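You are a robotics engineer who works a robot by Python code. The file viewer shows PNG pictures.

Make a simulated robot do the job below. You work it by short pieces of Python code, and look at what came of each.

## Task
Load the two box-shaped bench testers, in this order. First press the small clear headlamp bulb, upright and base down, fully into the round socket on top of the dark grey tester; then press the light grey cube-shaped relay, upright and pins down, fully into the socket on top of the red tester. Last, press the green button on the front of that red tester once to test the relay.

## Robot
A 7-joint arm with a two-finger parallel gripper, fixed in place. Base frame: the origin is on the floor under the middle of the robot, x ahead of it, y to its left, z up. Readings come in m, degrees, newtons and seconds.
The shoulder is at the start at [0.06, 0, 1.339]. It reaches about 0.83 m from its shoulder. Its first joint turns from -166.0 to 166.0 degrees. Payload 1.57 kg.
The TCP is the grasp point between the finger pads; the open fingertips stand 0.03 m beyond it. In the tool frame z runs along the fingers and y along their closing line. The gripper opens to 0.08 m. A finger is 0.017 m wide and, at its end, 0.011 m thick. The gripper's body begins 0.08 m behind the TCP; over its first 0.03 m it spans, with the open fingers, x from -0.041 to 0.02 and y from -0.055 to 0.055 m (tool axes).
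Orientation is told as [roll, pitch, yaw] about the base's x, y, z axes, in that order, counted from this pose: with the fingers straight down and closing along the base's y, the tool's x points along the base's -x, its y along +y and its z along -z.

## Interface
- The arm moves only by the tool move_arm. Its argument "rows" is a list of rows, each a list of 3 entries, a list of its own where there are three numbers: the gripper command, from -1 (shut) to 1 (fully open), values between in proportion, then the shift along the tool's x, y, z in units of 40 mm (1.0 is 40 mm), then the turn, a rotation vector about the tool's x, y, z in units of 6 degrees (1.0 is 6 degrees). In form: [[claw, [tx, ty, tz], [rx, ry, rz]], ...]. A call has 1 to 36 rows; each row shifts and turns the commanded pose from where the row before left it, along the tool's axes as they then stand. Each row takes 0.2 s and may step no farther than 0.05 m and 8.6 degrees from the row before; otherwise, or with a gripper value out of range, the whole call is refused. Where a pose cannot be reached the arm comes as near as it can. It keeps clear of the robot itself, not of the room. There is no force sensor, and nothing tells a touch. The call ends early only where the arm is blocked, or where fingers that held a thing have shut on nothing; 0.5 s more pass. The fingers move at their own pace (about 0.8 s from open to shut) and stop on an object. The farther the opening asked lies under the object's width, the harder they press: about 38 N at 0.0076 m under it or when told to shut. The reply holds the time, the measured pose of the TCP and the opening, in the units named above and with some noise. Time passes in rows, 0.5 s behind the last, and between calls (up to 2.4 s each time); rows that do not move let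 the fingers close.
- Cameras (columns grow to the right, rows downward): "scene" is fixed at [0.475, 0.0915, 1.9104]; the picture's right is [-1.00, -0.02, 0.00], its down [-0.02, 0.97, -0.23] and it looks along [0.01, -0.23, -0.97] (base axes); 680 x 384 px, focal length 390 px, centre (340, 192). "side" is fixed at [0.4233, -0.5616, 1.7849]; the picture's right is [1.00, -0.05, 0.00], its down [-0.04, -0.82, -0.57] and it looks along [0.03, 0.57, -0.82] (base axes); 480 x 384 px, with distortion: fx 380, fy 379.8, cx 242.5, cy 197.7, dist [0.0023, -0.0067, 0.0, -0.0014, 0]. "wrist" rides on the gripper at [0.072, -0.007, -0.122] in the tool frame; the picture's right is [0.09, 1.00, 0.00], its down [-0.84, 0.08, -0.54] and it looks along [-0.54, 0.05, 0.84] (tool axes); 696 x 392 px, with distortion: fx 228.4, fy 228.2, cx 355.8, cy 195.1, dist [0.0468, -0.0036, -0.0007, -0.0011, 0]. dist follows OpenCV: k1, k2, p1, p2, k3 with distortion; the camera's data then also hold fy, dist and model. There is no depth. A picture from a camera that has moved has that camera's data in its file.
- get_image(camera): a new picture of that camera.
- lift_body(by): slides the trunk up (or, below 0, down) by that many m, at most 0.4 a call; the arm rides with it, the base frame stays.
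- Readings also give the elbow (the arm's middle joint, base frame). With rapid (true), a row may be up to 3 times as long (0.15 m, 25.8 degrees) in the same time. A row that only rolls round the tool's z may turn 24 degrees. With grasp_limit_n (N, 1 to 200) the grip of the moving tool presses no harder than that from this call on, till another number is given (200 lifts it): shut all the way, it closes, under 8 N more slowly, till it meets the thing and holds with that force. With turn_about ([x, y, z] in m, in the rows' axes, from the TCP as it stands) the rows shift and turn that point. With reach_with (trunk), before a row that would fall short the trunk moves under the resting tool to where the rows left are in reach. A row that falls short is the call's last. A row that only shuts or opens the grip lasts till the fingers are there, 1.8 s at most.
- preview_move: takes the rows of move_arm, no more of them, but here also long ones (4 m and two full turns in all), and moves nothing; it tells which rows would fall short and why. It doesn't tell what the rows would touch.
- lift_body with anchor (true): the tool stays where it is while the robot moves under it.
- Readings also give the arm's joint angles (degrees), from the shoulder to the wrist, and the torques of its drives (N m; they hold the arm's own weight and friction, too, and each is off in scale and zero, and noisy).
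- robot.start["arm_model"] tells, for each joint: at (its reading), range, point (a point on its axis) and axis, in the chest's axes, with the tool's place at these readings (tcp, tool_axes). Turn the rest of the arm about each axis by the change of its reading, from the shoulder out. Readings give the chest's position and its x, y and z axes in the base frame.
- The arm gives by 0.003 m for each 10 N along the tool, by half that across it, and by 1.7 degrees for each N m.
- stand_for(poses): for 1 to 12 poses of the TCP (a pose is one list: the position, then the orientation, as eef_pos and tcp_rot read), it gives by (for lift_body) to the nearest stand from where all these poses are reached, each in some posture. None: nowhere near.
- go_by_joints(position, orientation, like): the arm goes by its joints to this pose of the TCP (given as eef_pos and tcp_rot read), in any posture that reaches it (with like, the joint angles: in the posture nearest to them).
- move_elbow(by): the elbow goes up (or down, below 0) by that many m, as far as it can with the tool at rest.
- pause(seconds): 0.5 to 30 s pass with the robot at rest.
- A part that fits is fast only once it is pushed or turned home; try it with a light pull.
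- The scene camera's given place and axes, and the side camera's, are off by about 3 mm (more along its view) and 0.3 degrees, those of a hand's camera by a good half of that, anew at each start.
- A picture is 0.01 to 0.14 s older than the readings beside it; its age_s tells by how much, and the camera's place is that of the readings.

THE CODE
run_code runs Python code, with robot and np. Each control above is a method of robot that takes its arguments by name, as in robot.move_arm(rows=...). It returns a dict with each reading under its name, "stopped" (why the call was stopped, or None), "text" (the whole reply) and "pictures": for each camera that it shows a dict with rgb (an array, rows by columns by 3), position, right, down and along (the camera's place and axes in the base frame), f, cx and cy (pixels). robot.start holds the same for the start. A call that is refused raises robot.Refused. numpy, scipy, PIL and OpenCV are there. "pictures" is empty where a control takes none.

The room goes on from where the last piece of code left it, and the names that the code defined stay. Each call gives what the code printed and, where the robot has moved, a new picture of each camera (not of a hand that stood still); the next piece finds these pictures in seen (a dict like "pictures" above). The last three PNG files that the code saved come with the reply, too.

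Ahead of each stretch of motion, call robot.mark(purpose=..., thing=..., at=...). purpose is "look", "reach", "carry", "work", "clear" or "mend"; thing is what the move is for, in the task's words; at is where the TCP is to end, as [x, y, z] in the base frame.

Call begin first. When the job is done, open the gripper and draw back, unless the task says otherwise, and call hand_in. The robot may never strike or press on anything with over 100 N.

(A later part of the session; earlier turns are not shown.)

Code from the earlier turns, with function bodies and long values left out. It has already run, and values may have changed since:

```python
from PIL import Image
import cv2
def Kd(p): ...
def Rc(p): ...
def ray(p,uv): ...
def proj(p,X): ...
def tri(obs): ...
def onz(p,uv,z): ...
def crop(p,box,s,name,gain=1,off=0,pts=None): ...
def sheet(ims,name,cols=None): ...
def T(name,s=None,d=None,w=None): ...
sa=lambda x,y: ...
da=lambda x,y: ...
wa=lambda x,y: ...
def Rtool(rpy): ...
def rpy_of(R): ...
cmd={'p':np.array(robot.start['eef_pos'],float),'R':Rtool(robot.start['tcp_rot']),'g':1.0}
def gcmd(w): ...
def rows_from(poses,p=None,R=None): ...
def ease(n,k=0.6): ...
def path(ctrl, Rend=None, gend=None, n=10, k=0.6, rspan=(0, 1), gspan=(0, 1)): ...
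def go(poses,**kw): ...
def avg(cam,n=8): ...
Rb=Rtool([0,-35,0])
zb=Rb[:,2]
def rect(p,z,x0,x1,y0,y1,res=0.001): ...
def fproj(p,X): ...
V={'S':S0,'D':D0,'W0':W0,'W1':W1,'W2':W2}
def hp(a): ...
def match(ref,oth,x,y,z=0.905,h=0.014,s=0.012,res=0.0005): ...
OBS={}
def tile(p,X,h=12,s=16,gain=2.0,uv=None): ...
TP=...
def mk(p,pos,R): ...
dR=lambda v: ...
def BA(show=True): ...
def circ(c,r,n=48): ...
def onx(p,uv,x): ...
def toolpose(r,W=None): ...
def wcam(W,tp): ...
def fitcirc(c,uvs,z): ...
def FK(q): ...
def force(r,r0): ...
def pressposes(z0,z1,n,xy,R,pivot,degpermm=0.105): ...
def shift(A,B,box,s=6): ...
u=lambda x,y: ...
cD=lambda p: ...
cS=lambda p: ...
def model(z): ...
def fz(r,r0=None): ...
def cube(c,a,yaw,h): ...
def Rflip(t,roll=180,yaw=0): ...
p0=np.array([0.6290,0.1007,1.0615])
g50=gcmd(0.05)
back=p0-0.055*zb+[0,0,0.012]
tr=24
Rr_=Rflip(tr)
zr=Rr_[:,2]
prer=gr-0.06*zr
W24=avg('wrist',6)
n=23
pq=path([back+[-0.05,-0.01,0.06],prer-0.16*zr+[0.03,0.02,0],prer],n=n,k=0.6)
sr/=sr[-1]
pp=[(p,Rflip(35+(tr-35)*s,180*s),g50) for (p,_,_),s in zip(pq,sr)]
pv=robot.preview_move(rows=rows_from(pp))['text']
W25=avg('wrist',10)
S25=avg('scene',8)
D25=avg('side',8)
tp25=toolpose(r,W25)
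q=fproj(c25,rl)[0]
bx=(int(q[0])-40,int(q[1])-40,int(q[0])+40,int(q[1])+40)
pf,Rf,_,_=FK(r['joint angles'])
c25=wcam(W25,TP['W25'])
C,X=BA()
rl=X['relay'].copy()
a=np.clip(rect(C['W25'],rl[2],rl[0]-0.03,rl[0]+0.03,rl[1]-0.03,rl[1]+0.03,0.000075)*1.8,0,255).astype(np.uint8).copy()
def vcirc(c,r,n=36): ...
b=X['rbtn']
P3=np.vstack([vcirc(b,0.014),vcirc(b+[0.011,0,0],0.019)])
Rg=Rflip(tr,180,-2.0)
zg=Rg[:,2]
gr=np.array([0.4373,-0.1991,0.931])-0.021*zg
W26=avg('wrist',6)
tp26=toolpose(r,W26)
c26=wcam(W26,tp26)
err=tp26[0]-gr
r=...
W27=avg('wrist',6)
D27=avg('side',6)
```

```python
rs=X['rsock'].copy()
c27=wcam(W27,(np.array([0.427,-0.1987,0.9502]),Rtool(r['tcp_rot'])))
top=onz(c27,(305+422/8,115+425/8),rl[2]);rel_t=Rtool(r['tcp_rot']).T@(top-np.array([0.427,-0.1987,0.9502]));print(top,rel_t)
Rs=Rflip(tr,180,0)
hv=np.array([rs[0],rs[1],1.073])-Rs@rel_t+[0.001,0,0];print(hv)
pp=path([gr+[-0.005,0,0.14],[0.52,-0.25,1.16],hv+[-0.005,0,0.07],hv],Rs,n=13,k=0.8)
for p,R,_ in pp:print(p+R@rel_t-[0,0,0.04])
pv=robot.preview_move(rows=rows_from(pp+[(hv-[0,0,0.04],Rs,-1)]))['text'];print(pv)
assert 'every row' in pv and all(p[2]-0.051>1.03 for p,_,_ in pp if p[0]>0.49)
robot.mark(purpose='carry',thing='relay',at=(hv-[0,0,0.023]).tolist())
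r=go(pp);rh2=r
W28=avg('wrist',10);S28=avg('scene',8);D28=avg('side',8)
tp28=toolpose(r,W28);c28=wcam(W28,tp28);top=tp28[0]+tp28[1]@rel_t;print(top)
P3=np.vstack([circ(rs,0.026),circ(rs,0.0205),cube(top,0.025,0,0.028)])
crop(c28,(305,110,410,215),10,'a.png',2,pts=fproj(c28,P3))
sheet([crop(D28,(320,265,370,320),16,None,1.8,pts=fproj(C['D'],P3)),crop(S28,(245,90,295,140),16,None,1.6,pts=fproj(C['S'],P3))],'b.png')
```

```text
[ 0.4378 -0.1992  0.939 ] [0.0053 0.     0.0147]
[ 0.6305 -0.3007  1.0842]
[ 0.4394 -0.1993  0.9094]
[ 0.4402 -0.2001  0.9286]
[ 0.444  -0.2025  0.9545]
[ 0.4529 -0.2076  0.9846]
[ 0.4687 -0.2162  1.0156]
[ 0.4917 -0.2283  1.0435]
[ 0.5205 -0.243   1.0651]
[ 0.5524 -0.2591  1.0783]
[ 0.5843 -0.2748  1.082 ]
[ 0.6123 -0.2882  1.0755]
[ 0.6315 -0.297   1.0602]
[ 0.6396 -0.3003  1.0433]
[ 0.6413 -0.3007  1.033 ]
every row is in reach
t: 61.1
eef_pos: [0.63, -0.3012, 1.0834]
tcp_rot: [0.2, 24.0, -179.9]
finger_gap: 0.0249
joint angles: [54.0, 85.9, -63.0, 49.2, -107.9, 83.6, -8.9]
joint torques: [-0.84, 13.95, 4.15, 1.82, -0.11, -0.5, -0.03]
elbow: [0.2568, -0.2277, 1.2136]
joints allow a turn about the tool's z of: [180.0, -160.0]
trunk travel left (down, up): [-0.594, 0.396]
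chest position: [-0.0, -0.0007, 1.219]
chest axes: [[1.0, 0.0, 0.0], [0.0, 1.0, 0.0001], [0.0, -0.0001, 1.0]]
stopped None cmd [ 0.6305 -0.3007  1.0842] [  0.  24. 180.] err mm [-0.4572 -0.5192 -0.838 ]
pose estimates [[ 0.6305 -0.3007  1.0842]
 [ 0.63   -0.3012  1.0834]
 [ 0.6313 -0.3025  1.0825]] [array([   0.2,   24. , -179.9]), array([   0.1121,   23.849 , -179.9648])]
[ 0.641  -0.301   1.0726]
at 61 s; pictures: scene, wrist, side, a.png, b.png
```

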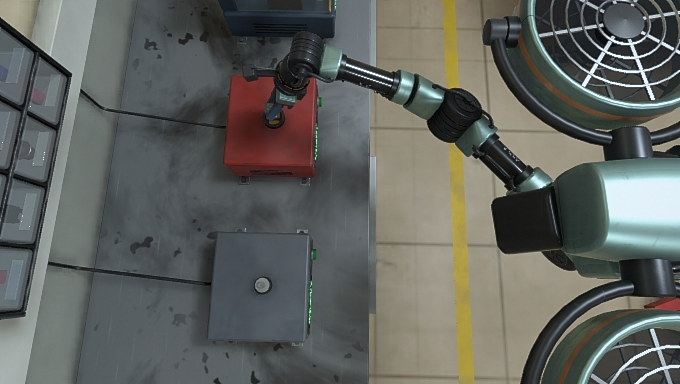

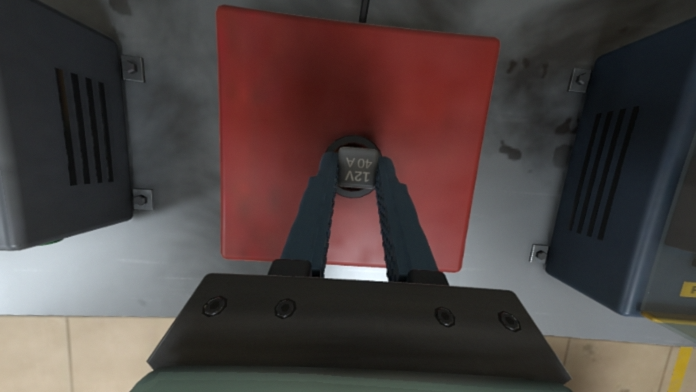

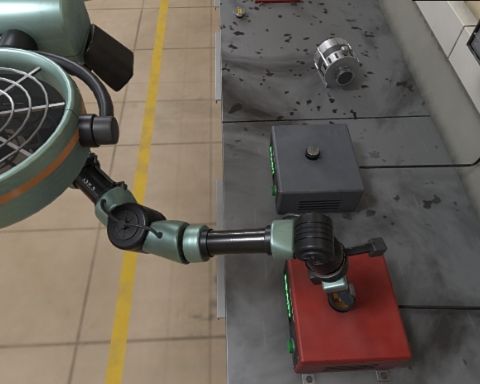

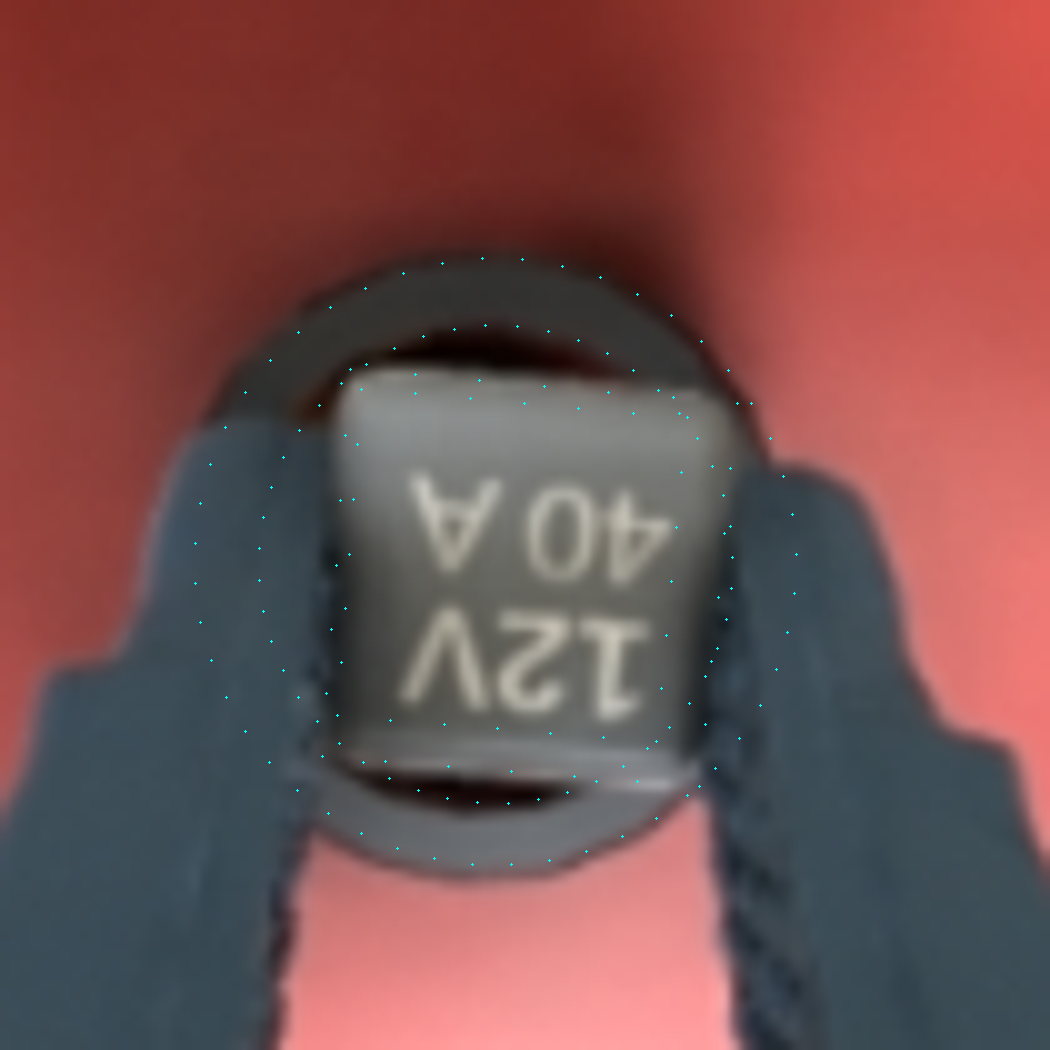

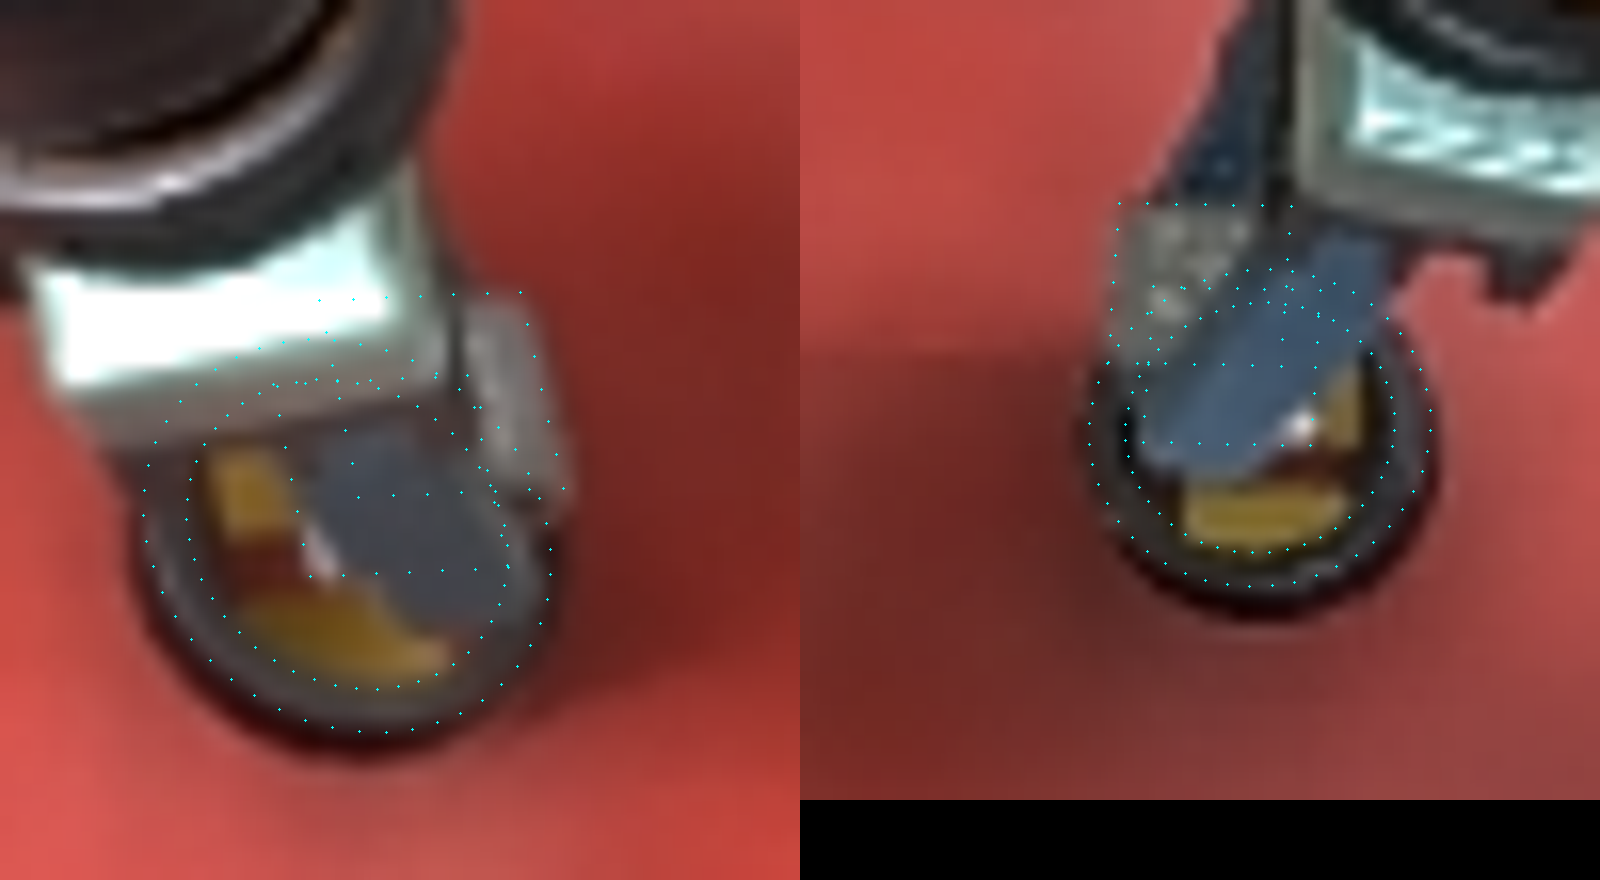

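```python
u=lambda x,y:(305+x/10,110+y/10)
ci,ri,e=fitcirc(c28,[u(208,415),u(300,303),u(487,251),u(640,290),u(768,455),u(315,833),u(487,882),u(600,853),u(690,797)],rs[2]);print(ci,ri,e)
d=(ci-top)[:2];print(d);assert np.abs(d).max()<0.003
xy=tuple(cmd['p'][:2]+d)
pin_t=rel_t+Rs.T@np.array([0,0,-0.04])
robot.mark(purpose='work',thing='relay: press fully into the red tester socket',at=[xy[0],xy[1],1.060])
pp=[(np.array([*xy,z]),Rs,-1) for z in (1.081,1.075,1.069,1.064,1.061)]
pr=pressposes(1.0606,1.0460,5,xy,Rs,pin_t,degpermm=-0.08);pp+=pr+[pr[-1]]*2
r=go(pp);force(r,rh2)
W29=avg('wrist',8);S29=avg('scene',8);D29=avg('side',8)
top29=np.array(r['eef_pos'])+Rtool(r['tcp_rot'])@rel_t;print('relay top',top29)
print('relay in hand',shift(W28,W29,(344,155,372,183)))
sheet([crop(W28,(305,110,410,215),8,None,2),crop(W29,(305,110,410,215),8,None,2)],'a.png')
P3=np.vstack([circ(rs,0.026),cube(np.array([rs[0],rs[1],1.049]),0.025,0,0.028)])
sheet([crop(D29,(320,265,370,320),14,None,1.8,pts=fproj(C['D'],P3)),crop(S29,(245,90,295,140),14,None,1.6,pts=fproj(C['S'],P3))],'b.png')
```

```text
[ 0.6398 -0.2994  1.0232] 0.02699165331509089 [-0.3143  0.2071 -0.0996  0.3614 -0.2768  0.0425  0.2358 -0.1637  0.0076]
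[-0.0012  0.0016]
t: 63.5
eef_pos: [0.6299, -0.2985, 1.0607]
tcp_rot: [0.7, 23.9, -179.9]
finger_gap: 0.0249
joint angles: [54.9, 83.2, -64.6, 51.6, -109.2, 81.4, -7.6]
joint torques: [-1.46, 0.89, -1.78, -0.86, -0.2, 1.16, 0.0]
elbow: [0.2561, -0.2285, 1.1984]
joints allow a turn about the tool's z of: [190.0, -160.0]
trunk travel left (down, up): [-0.594, 0.396]
chest position: [-0.0036, 0.0007, 1.2181]
chest axes: [[1.0, 0.0, 0.0027], [0.0, 1.0, -0.001], [-0.0027, 0.001, 1.0]]
stopped None cmd [ 0.6303 -0.299   1.0462] [  0.     22.832 180.   ] err mm [-0.4181  0.5459 14.4904]
force on world [  2.8   0.2 -22.1] FK [ 0.6314 -0.2986  1.0569]
relay top [ 0.6407 -0.2987  1.0494]
relay in hand [0. 0.]
at 64 s; pictures: scene, wrist, side, a.png, b.png
```

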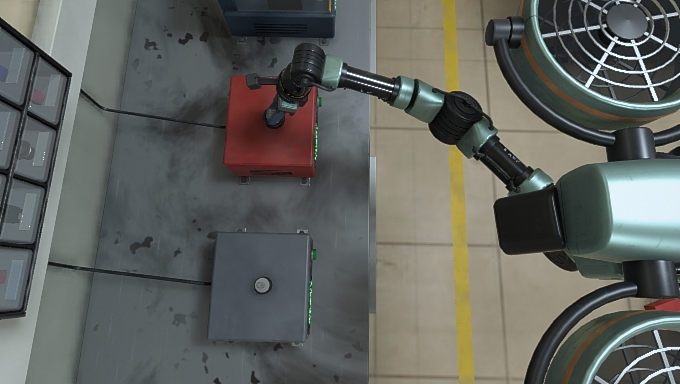

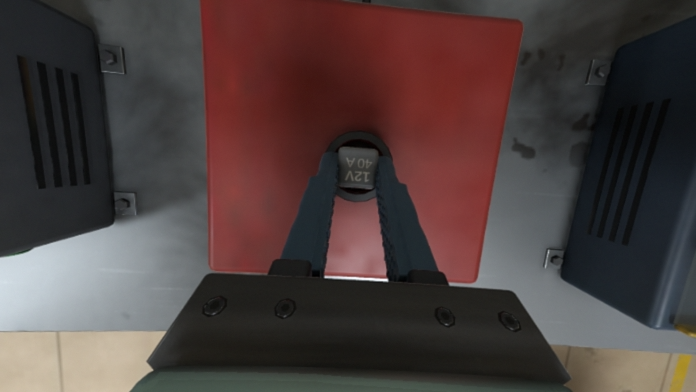

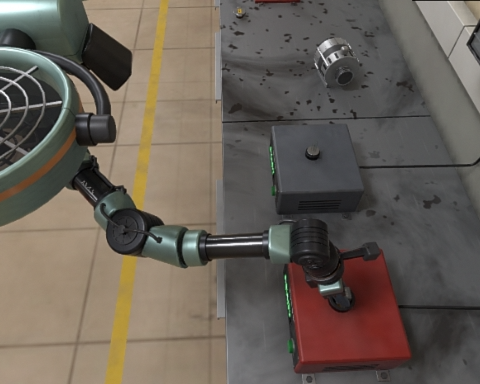

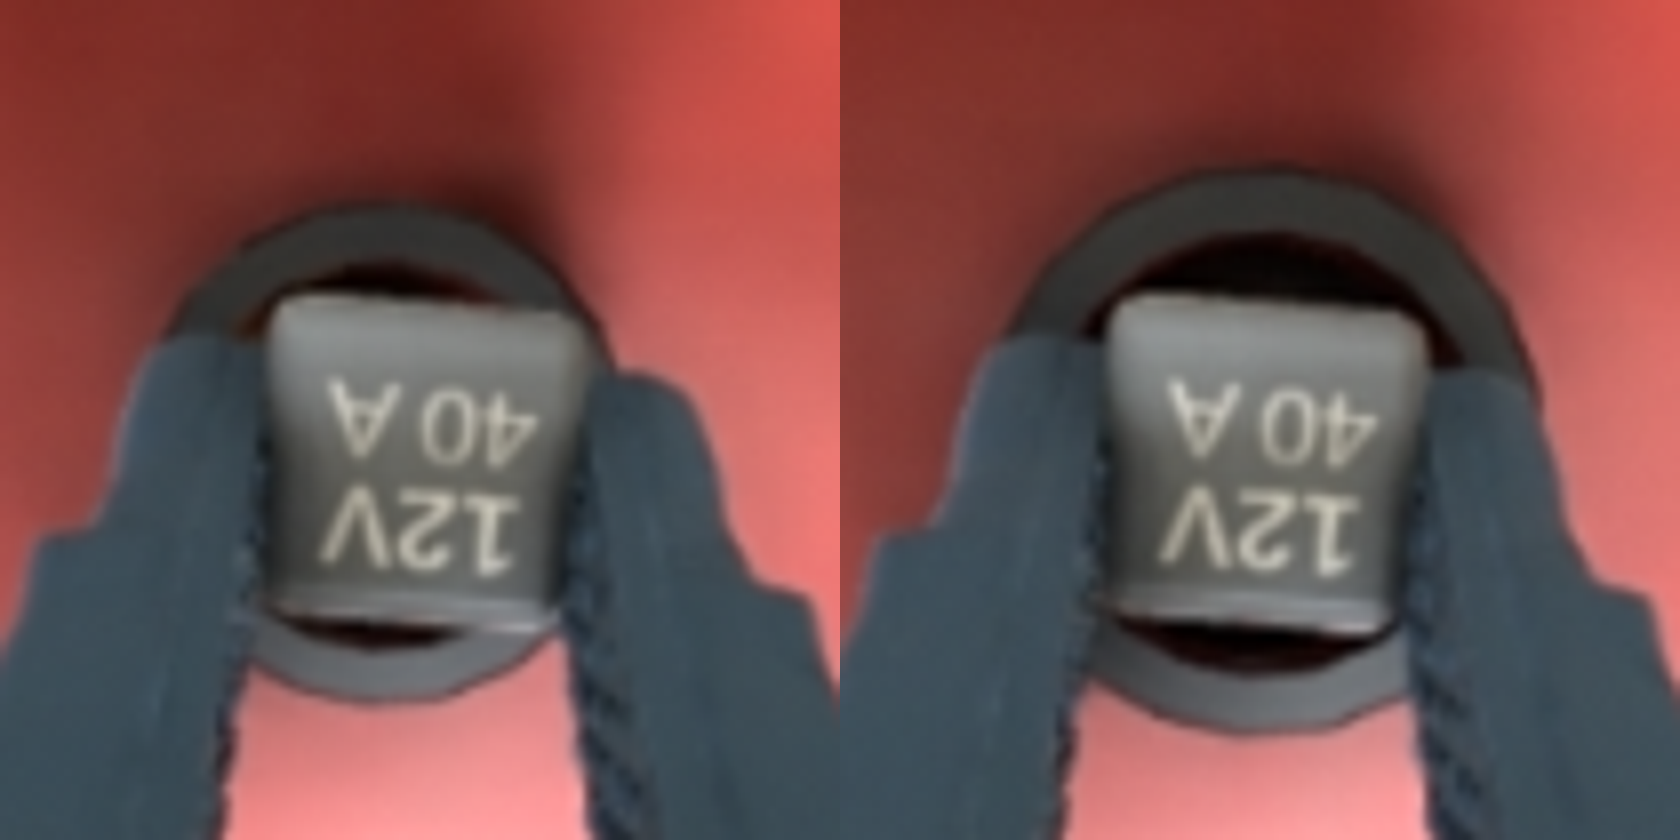

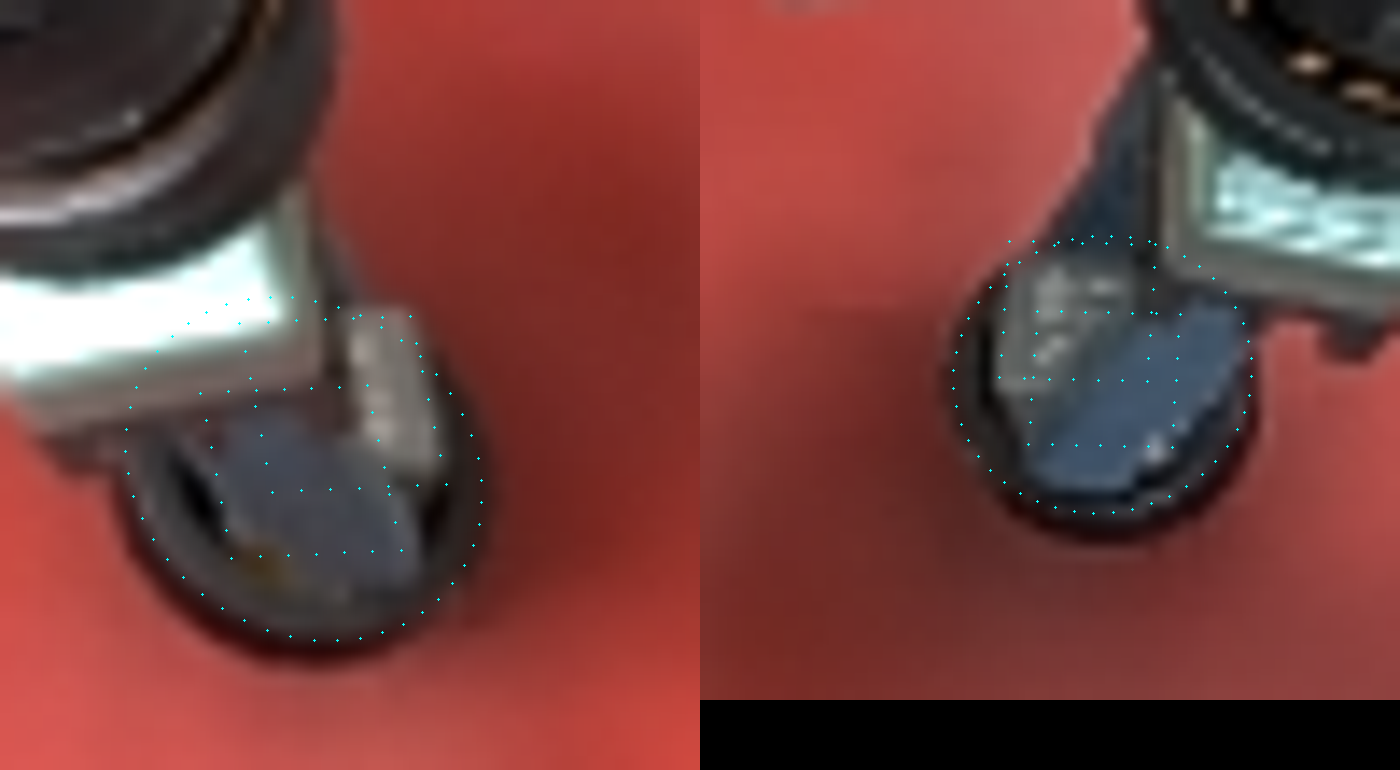

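```python
robot.mark(purpose='work',thing='relay: light pull to check the fit',at=[xy[0],xy[1],1.062])
r=go(path([[xy[0],xy[1],1.0640]],Rs,n=6,k=0.9));force(r,rh2)
W30=avg('wrist',8)
for n,bx in (('near edge',(205,255,230,285)),('near right',(462,262,490,292)),('far right',(505,10,535,35)),('relay',(344,155,372,183))):print(n,shift(W29,W30,bx))
```

```text
t: 65.0
eef_pos: [0.6305, -0.2995, 1.0651]
tcp_rot: [0.3, 23.9, -179.8]
finger_gap: 0.0248
joint angles: [55.1, 83.7, -64.3, 51.6, -108.6, 82.1, -7.8]
joint torques: [-0.8, 14.6, 4.14, 1.74, -0.02, -0.35, -0.03]
elbow: [0.2532, -0.2287, 1.2004]
joints allow a turn about the tool's z of: [180.0, -160.0]
trunk travel left (down, up): [-0.594, 0.396]
chest position: [-0.0006, -0.0003, 1.2196]
chest axes: [[1.0, 0.0, 0.0], [0.0, 1.0, -0.0001], [0.0, 0.0001, 1.0]]
stopped None cmd [ 0.6293 -0.299   1.064 ] [  0.  24. 180.] err mm [ 1.2286 -0.4541  1.1   ]
force on world [-0.9  0.2  1. ] FK [ 0.6295 -0.2989  1.064 ]
near edge [ 1.8 -0.2]
near right [-3.5 -0.4]
far right [-3.1  2.4]
relay [0. 0.]
at 65 s; pictures: scene, wrist, side
```

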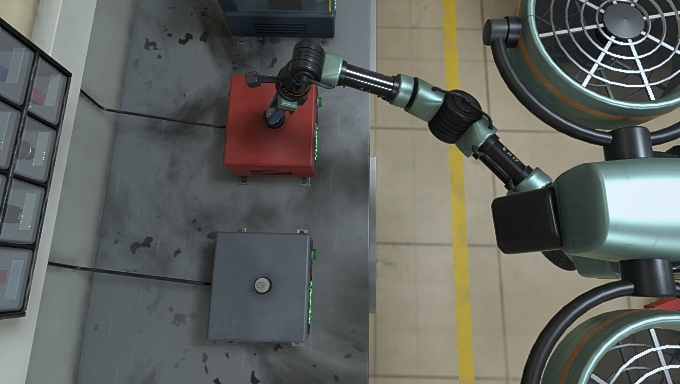

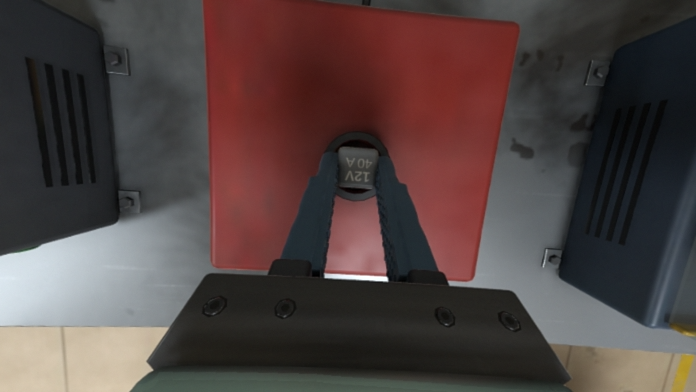

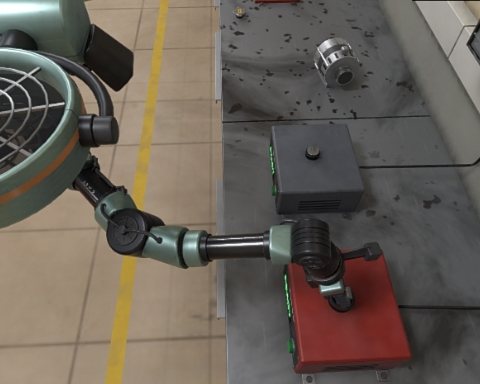

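```python
xy=(xy[0],xy[1]-0.0003)
robot.mark(purpose='work',thing='relay: lift clear and press fully home',at=[xy[0],xy[1],1.0605])
pp=[(np.array([*xy,z]),Rs,-1) for z in (1.071,1.083,1.091,1.090,1.081,1.071,1.064,1.061)]
pr=pressposes(1.0606,1.0415,6,xy,Rs,pin_t,degpermm=-0.08);pp+=pr+[pr[-1]]*2
r=go(pp,grasp_limit_n=38);force(r,rh2)
W31=avg('wrist',8)
print('relay top',np.array(r['eef_pos'])+Rtool(r['tcp_rot'])@rel_t)
for n,bx in (('near edge',(205,255,230,285)),('near right',(462,262,490,292)),('far right',(505,10,535,35)),('relay',(344,155,372,183))):print(n,shift(W29,W31,bx))
sheet([crop(W29,(305,110,410,215),8,None,2),crop(W31,(305,110,410,215),8,None,2)],'a.png')
```

```text
t: 68.3
eef_pos: [0.6287, -0.3012, 1.0598]
tcp_rot: [0.6, 24.1, -179.8]
finger_gap: 0.0247
joint angles: [54.9, 83.4, -65.0, 50.9, -108.5, 81.0, -8.2]
joint torques: [-2.58, -2.46, -3.43, -1.38, 0.06, 1.63, 0.0]
elbow: [0.2548, -0.2286, 1.1989]
joints allow a turn about the tool's z of: [190.0, -160.0]
trunk travel left (down, up): [-0.594, 0.396]
chest position: [-0.0026, 0.0012, 1.2197]
chest axes: [[1.0, 0.0, 0.0034], [0.0, 1.0, -0.0012], [-0.0034, 0.0012, 1.0]]
stopped None cmd [ 0.6306 -0.2993  1.0418] [  0.     22.472 180.   ] err mm [-1.9415 -1.8541 18.0301]
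force on world [  3.9   1.3 -27.8] FK [ 0.6315 -0.3004  1.0575]
relay top [ 0.6395 -0.3014  1.0486]
near edge [ 2.  -0.2]
near right [-2.  -0.1]
far right [-2.2 -0.4]
relay [0. 0.]
at 68 s; pictures: scene, wrist, side, a.png
```

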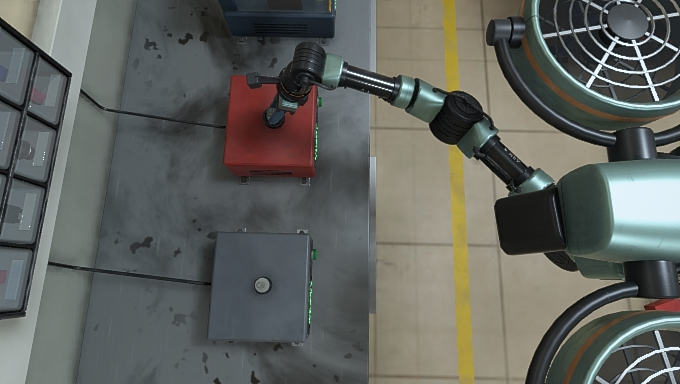

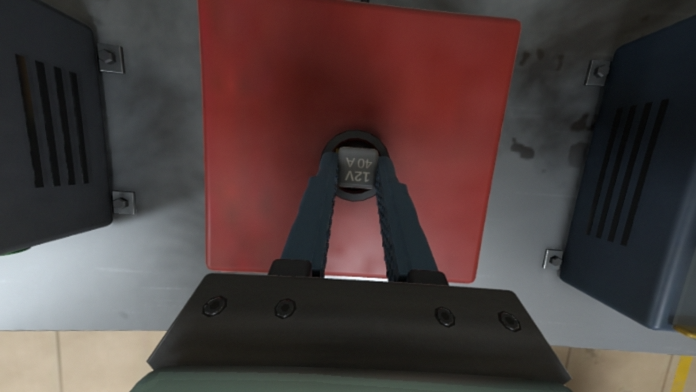

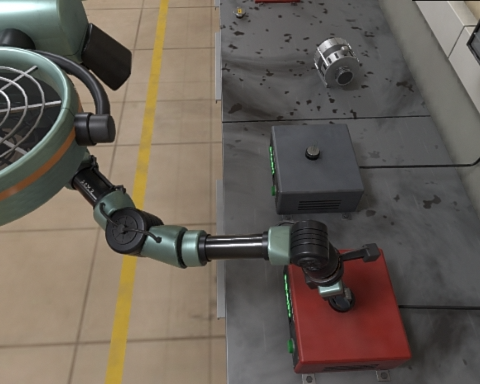

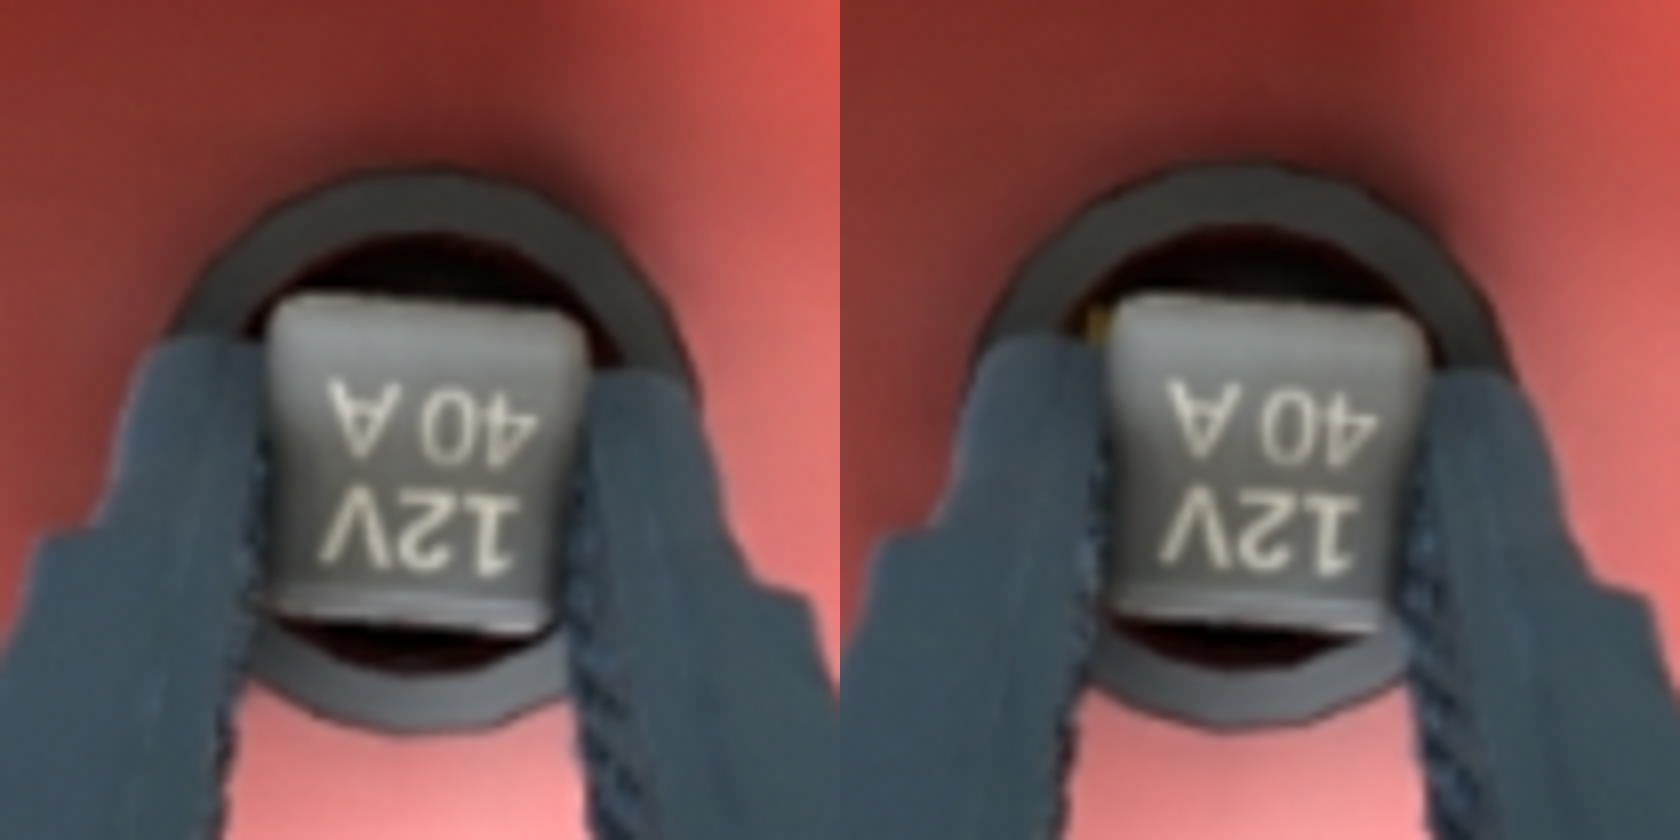

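```python
p0=np.array([xy[0],xy[1]-0.0003,1.0592]);zs=Rs[:,2];g45=gcmd(0.045)
back=p0-0.042*zs+[0,0,0.004]
robot.mark(purpose='clear',thing='relay',at=back.tolist())
pp=path([p0],Rs,n=4,k=0.5)+[(p0,Rs,gcmd(0.038)),(p0-0.006*zs+[0,0,0.002],Rs,g45),(p0-0.021*zs+[0,0,0.003],Rs,g45),(back,Rs,g45)]
r=go(pp)
W32=avg('wrist',6)
Rp=Rflip(60);b=np.array([0.5288,-0.3751,0.957]);lead=np.array([0.0085,0,0.03]);bt=b-Rp@lead
preb=bt-[0.02,0,0]
pp=path([back+[-0.04,-0.005,0.04],[0.42,-0.37,1.11],preb+[-0.08,0,0.0],preb],Rp,-1,n=13,k=0.7,rspan=(0,0.9),gspan=(0.15,0.7))
for p,R,gg in pp:print(p+R@lead,(p+R@[-0.0085,0,0.03])[2].round(3),round(gg,2))
pv=robot.preview_move(rows=rows_from(pp+[(bt+[0.012,0,0],Rp,-1)]))['text'];print(pv)
assert 'every row' in pv and all((p+R@[-0.0085,0,0.03])[2]>1.03 for p,R,_ in pp if (p+R@lead)[0]>0.52)
robot.mark(purpose='reach',thing='green button of the red tester',at=bt.tolist())
r=go(pp);rb0=r
W33=avg('wrist',8);S33=avg('scene',8);D33=avg('side',8)
tp33=toolpose(r,W33);c33=wcam(W33,tp33)
sheet([crop(W32,(305,95,410,200),8,None,1.6),crop(c33,(305,95,410,200),8,None,1.6,pts=fproj(c33,vcirc(b,0.013)))],'a.png')
P3=np.vstack([circ(rs,0.027),cube(np.array([rs[0],rs[1],1.049]),0.025,0,0.028)])
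sheet([crop(D33,(320,270,370,320),14,None,1.6,pts=fproj(C['D'],P3)),crop(S33,(245,90,295,140),14,None,1.4,pts=fproj(C['S'],P3))],'b.png')
```

```text
t: 70.7
eef_pos: [0.6126, -0.3005, 1.1015]
tcp_rot: [0.5, 23.8, 180.1]
finger_gap: 0.0449
joint angles: [57.8, 85.9, -61.8, 56.3, -107.9, 86.9, -5.9]
joint torques: [-0.95, 13.21, 4.26, 1.41, -0.01, -0.46, -0.05]
elbow: [0.2417, -0.2381, 1.2077]
joints allow a turn about the tool's z of: [180.0, -160.0]
trunk travel left (down, up): [-0.594, 0.396]
chest position: [-0.0003, -0.0005, 1.2178]
chest axes: [[1.0, 0.0, -0.0001], [0.0, 1.0, 0.0], [0.0001, 0.0, 1.0]]
stopped None cmd [ 0.6122 -0.2996  1.1016] [  0.  24. 180.] err mm [ 0.4115 -0.8541 -0.0689]
[ 0.6242 -0.3013  1.0845] 1.077 0.12
[ 0.6093 -0.3056  1.0911] 1.083 0.12
[ 0.589  -0.3125  1.0943] 1.086 0.1
[ 0.5652 -0.3215  1.0925] 1.083 -0.08
[ 0.5399 -0.3316  1.0853] 1.075 -0.28
[ 0.5151 -0.3421  1.0726] 1.061 -0.48
[ 0.4932 -0.3521  1.0545] 1.042 -0.7
[ 0.4764 -0.3609  1.0319] 1.019 -0.91
[ 0.4675 -0.3679  1.0066] 0.993 -1.0
[ 0.4694 -0.3725  0.9822] 0.968 -1.0
[ 0.4824 -0.3746  0.9652] 0.95 -1.0
[ 0.498  -0.375   0.9581] 0.943 -1.0
[ 0.5088 -0.3751  0.957 ] 0.942 -1.0
every row is in reach
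t: 73.6
eef_pos: [0.4803, -0.3759, 0.9659]
tcp_rot: [0.6, 60.0, -179.6]
finger_gap: 0.0
joint angles: [101.3, 40.9, -62.9, 92.1, -109.9, 57.4, -35.7]
joint torques: [-0.6, 8.39, 3.92, 4.04, 0.23, -0.82, 0.03]
elbow: [0.0457, -0.2087, 1.0027]
joints allow a turn about the tool's z of: [210.0, -140.0]
trunk travel left (down, up): [-0.594, 0.396]
chest position: [-0.0004, -0.0002, 1.2204]
chest axes: [[1.0, 0.0, -0.0001], [0.0, 1.0, 0.0], [0.0001, 0.0, 1.0]]
stopped None cmd [ 0.4786 -0.3751  0.9646] [  0.  60. 180.] err mm [ 1.7308 -0.8     1.2612]
pose estimates [[ 0.4786 -0.3751  0.9646]
 [ 0.4803 -0.3759  0.9659]
 [ 0.4799 -0.3756  0.9645]] [array([   0.6,   60. , -179.6]), array([   0.391 ,   60.0697, -179.5772])]
at 74 s; pictures: scene, wrist, side, a.png, b.png
```

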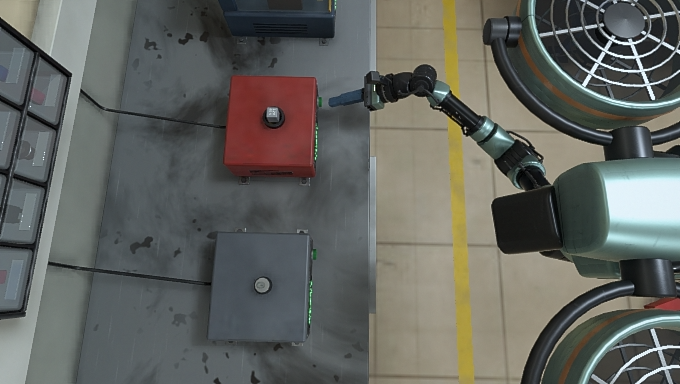

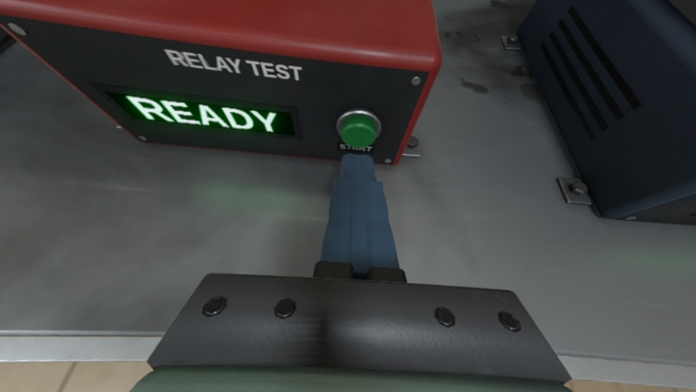

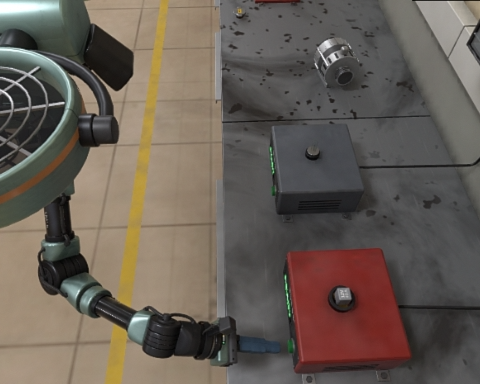

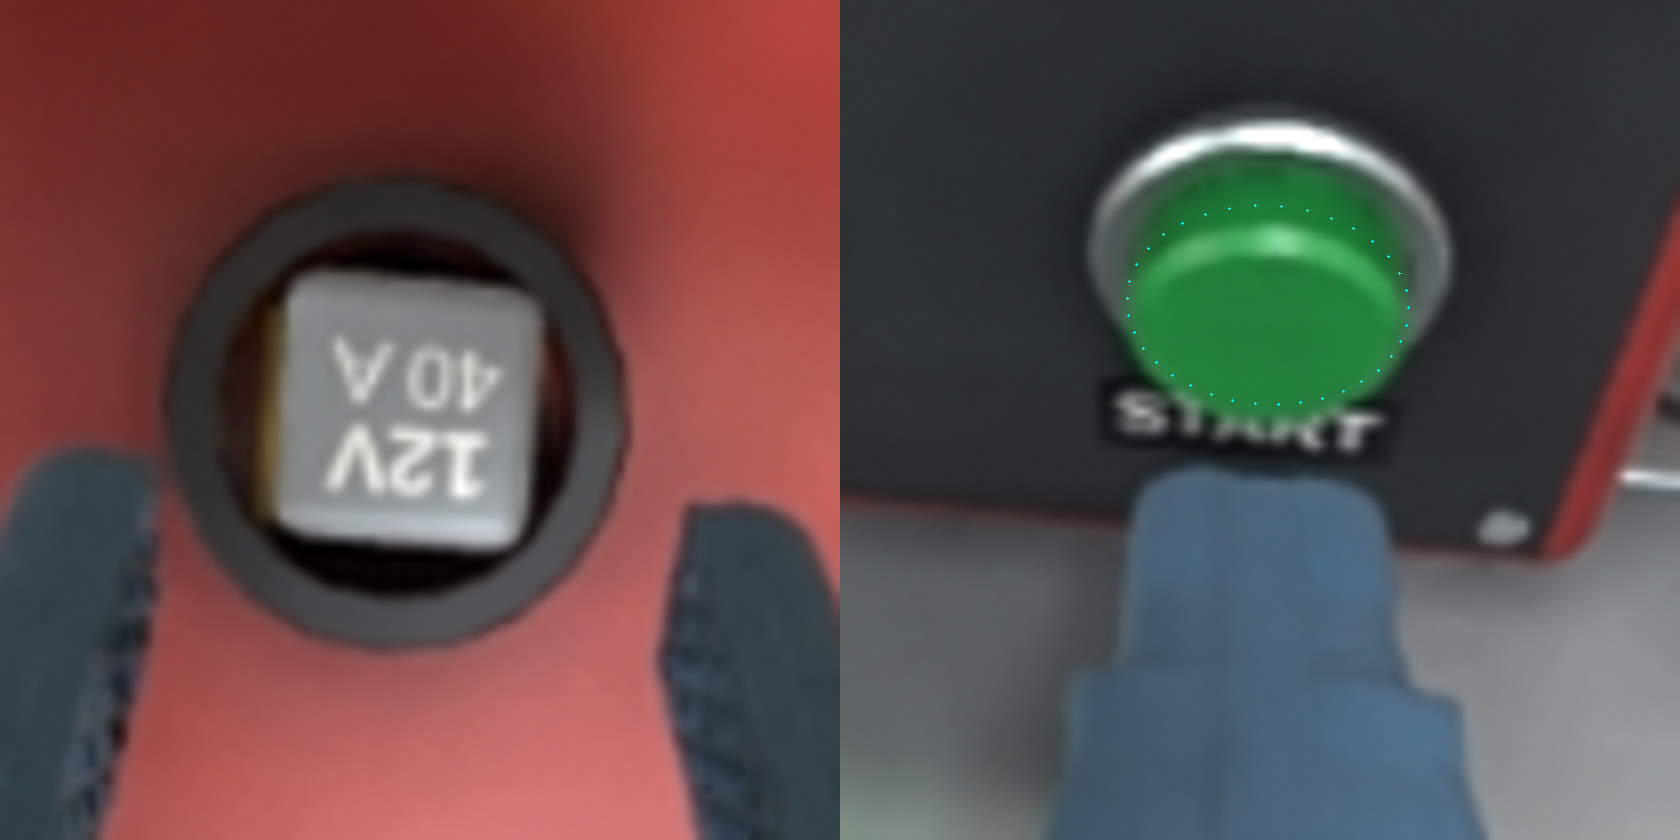

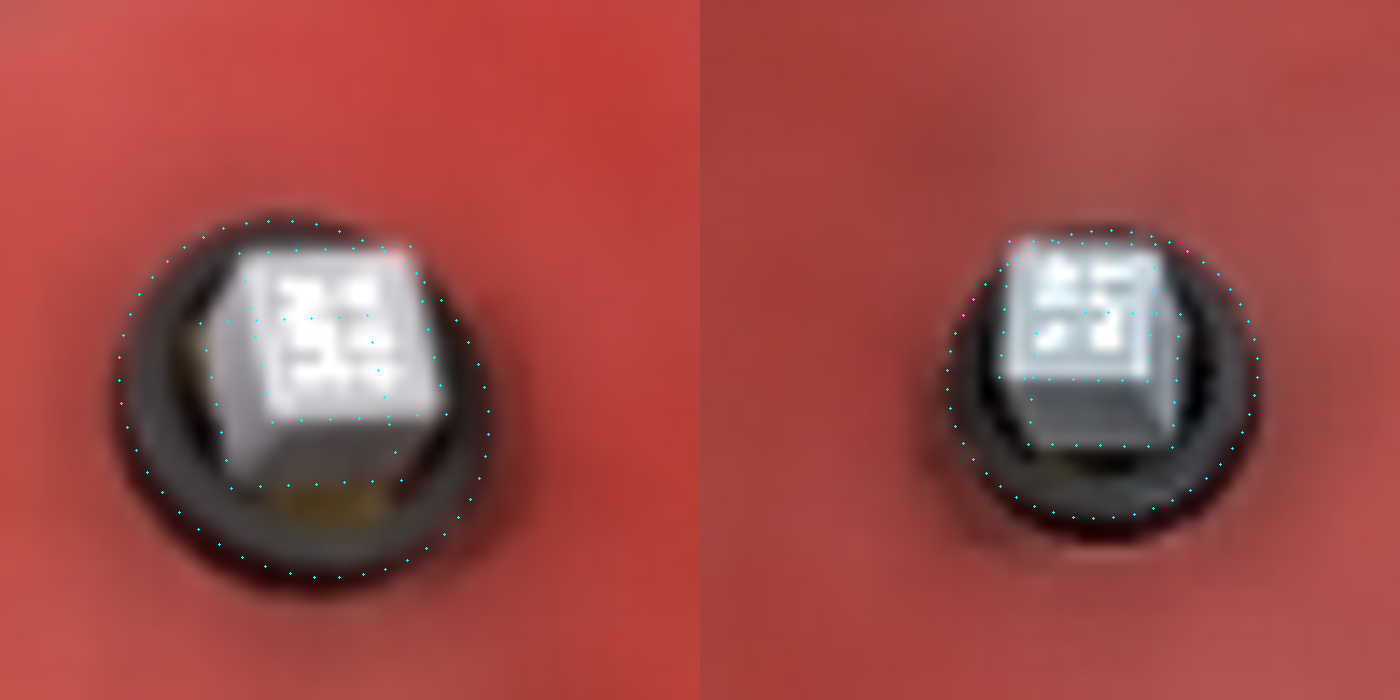

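```python
pe=bt+[0.0058,0,-0.0005]
robot.mark(purpose='work',thing='green button of the red tester',at=pe.tolist())
r=go(path([pe],Rp,-1,n=5,k=0.6));force(r,rb0)
W34=avg('wrist',6)
sheet([crop(W33,(305,95,410,200),8,None,1.6),crop(W34,(305,95,410,200),8,None,1.6)],'a.png')
```

```text
t: 74.8
eef_pos: [0.5013, -0.3772, 0.9652]
tcp_rot: [0.6, 60.0, -179.5]
finger_gap: 0.0
joint angles: [97.0, 42.8, -62.1, 88.6, -110.1, 55.1, -34.7]
joint torques: [-2.32, 9.8, 3.74, 3.5, 0.33, -1.26, -0.03]
elbow: [0.0607, -0.2189, 1.0119]
joints allow a turn about the tool's z of: [210.0, -140.0]
trunk travel left (down, up): [-0.594, 0.396]
chest position: [-0.0008, -0.0007, 1.2198]
chest axes: [[1.0, 0.0, 0.0008], [0.0, 1.0, -0.0002], [-0.0008, 0.0002, 1.0]]
stopped None cmd [ 0.5044 -0.3751  0.9641] [  0.  60. 180.] err mm [-3.0692 -2.1     1.0612]
force on world [ 7.9 -3.3 -0.9] FK [ 0.5021 -0.3752  0.9644]
at 75 s; pictures: scene, wrist, side, a.png
```

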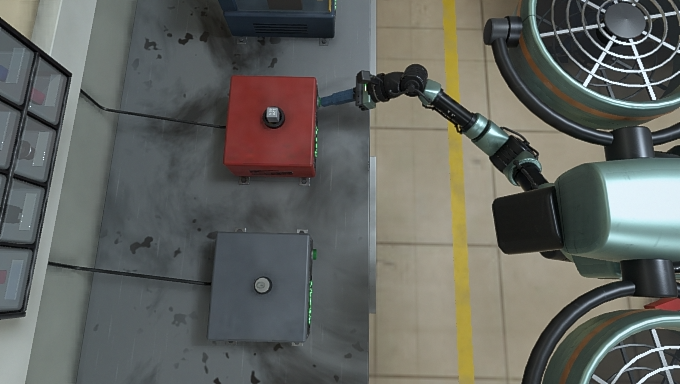

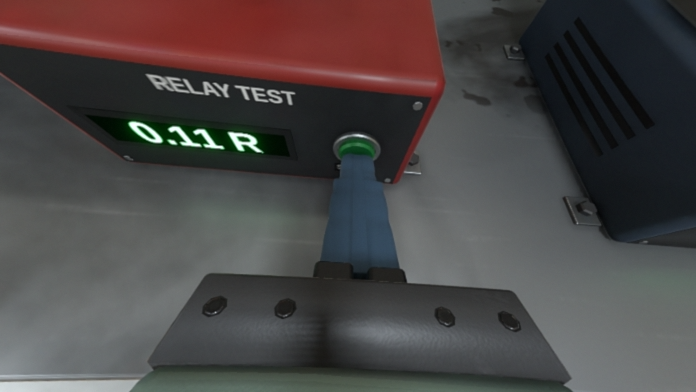

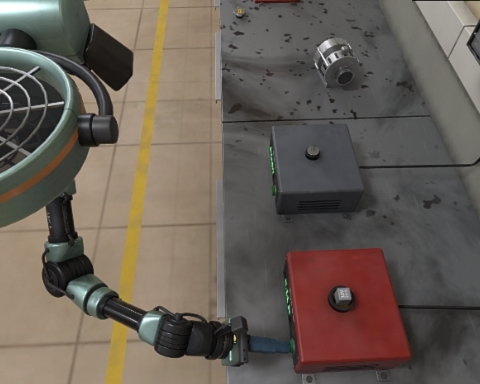

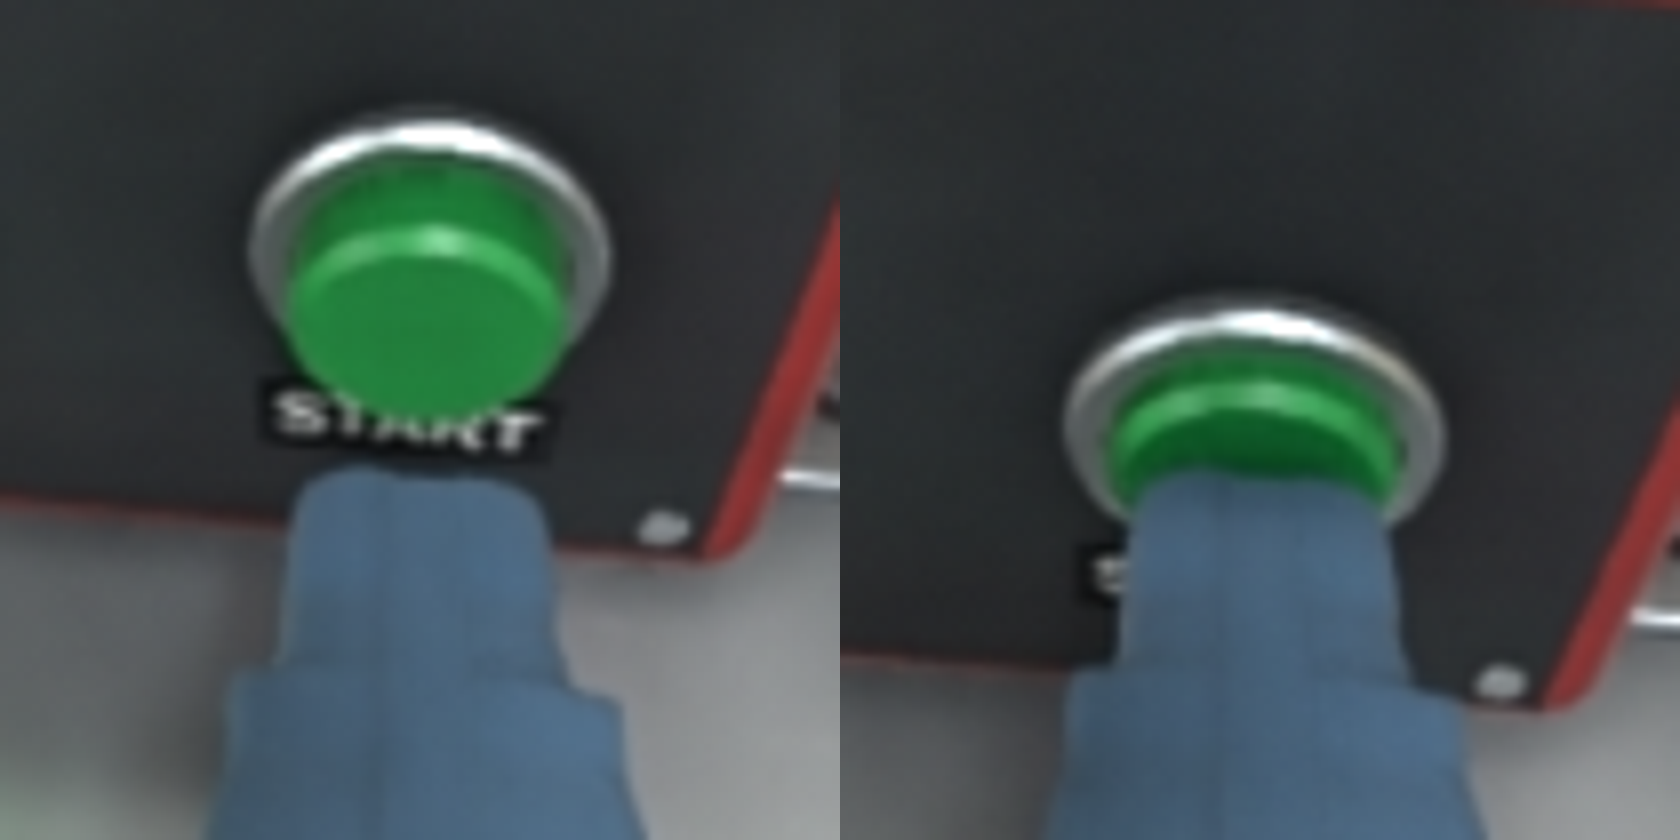

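```python
end=pe+[-0.075,0.0,0.11]
pp=path([pe+[-0.06,0,0],end],Rp,1.0,n=7,k=0.7,gspan=(0.2,0.9))
pv=robot.preview_move(rows=rows_from(pp))['text'];print(pv);assert 'every row' in pv
robot.mark(purpose='clear',thing='green button of the red tester',at=end.tolist())
r=go(pp)
S35=avg('scene',8);D35=avg('side',8)
P3=np.vstack([circ(rs,0.027),cube(np.array([rs[0],rs[1],1.049]),0.025,0,0.028)]);g=X['gsock']
sheet([crop(D35,(325,278,365,318),14,None,1.6,pts=fproj(C['D'],P3)),crop(S35,(253,97,293,137),14,None,1.4,pts=fproj(C['S'],P3)),crop(D35,(294,130,334,170),14,None,2,pts=fproj(C['D'],model(1.029))),crop(S35,(243,265,283,305),14,None,1.4,pts=fproj(C['S'],model(1.029)))],'b.png',2)
```

```text
every row is in reach
t: 76.6
eef_pos: [0.4302, -0.3737, 1.0743]
tcp_rot: [1.0, 60.2, -179.3]
finger_gap: 0.0798
joint angles: [107.1, 48.6, -57.4, 105.3, -105.4, 69.0, -24.0]
joint torques: [-1.08, 8.93, 4.27, 3.17, 0.17, -0.82, 0.01]
elbow: [0.0147, -0.2297, 1.0355]
joints allow a turn about the tool's z of: [200.0, -150.0]
trunk travel left (down, up): [-0.594, 0.396]
chest position: [0.0004, -0.0003, 1.2195]
chest axes: [[1.0, 0.0, 0.0001], [0.0, 1.0, 0.0], [-0.0001, 0.0, 1.0]]
stopped None cmd [ 0.4294 -0.3751  1.0741] [  0.  60. 180.] err mm [0.8308 1.4    0.1612]
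at 77 s; pictures: scene, wrist, side, b.png
```

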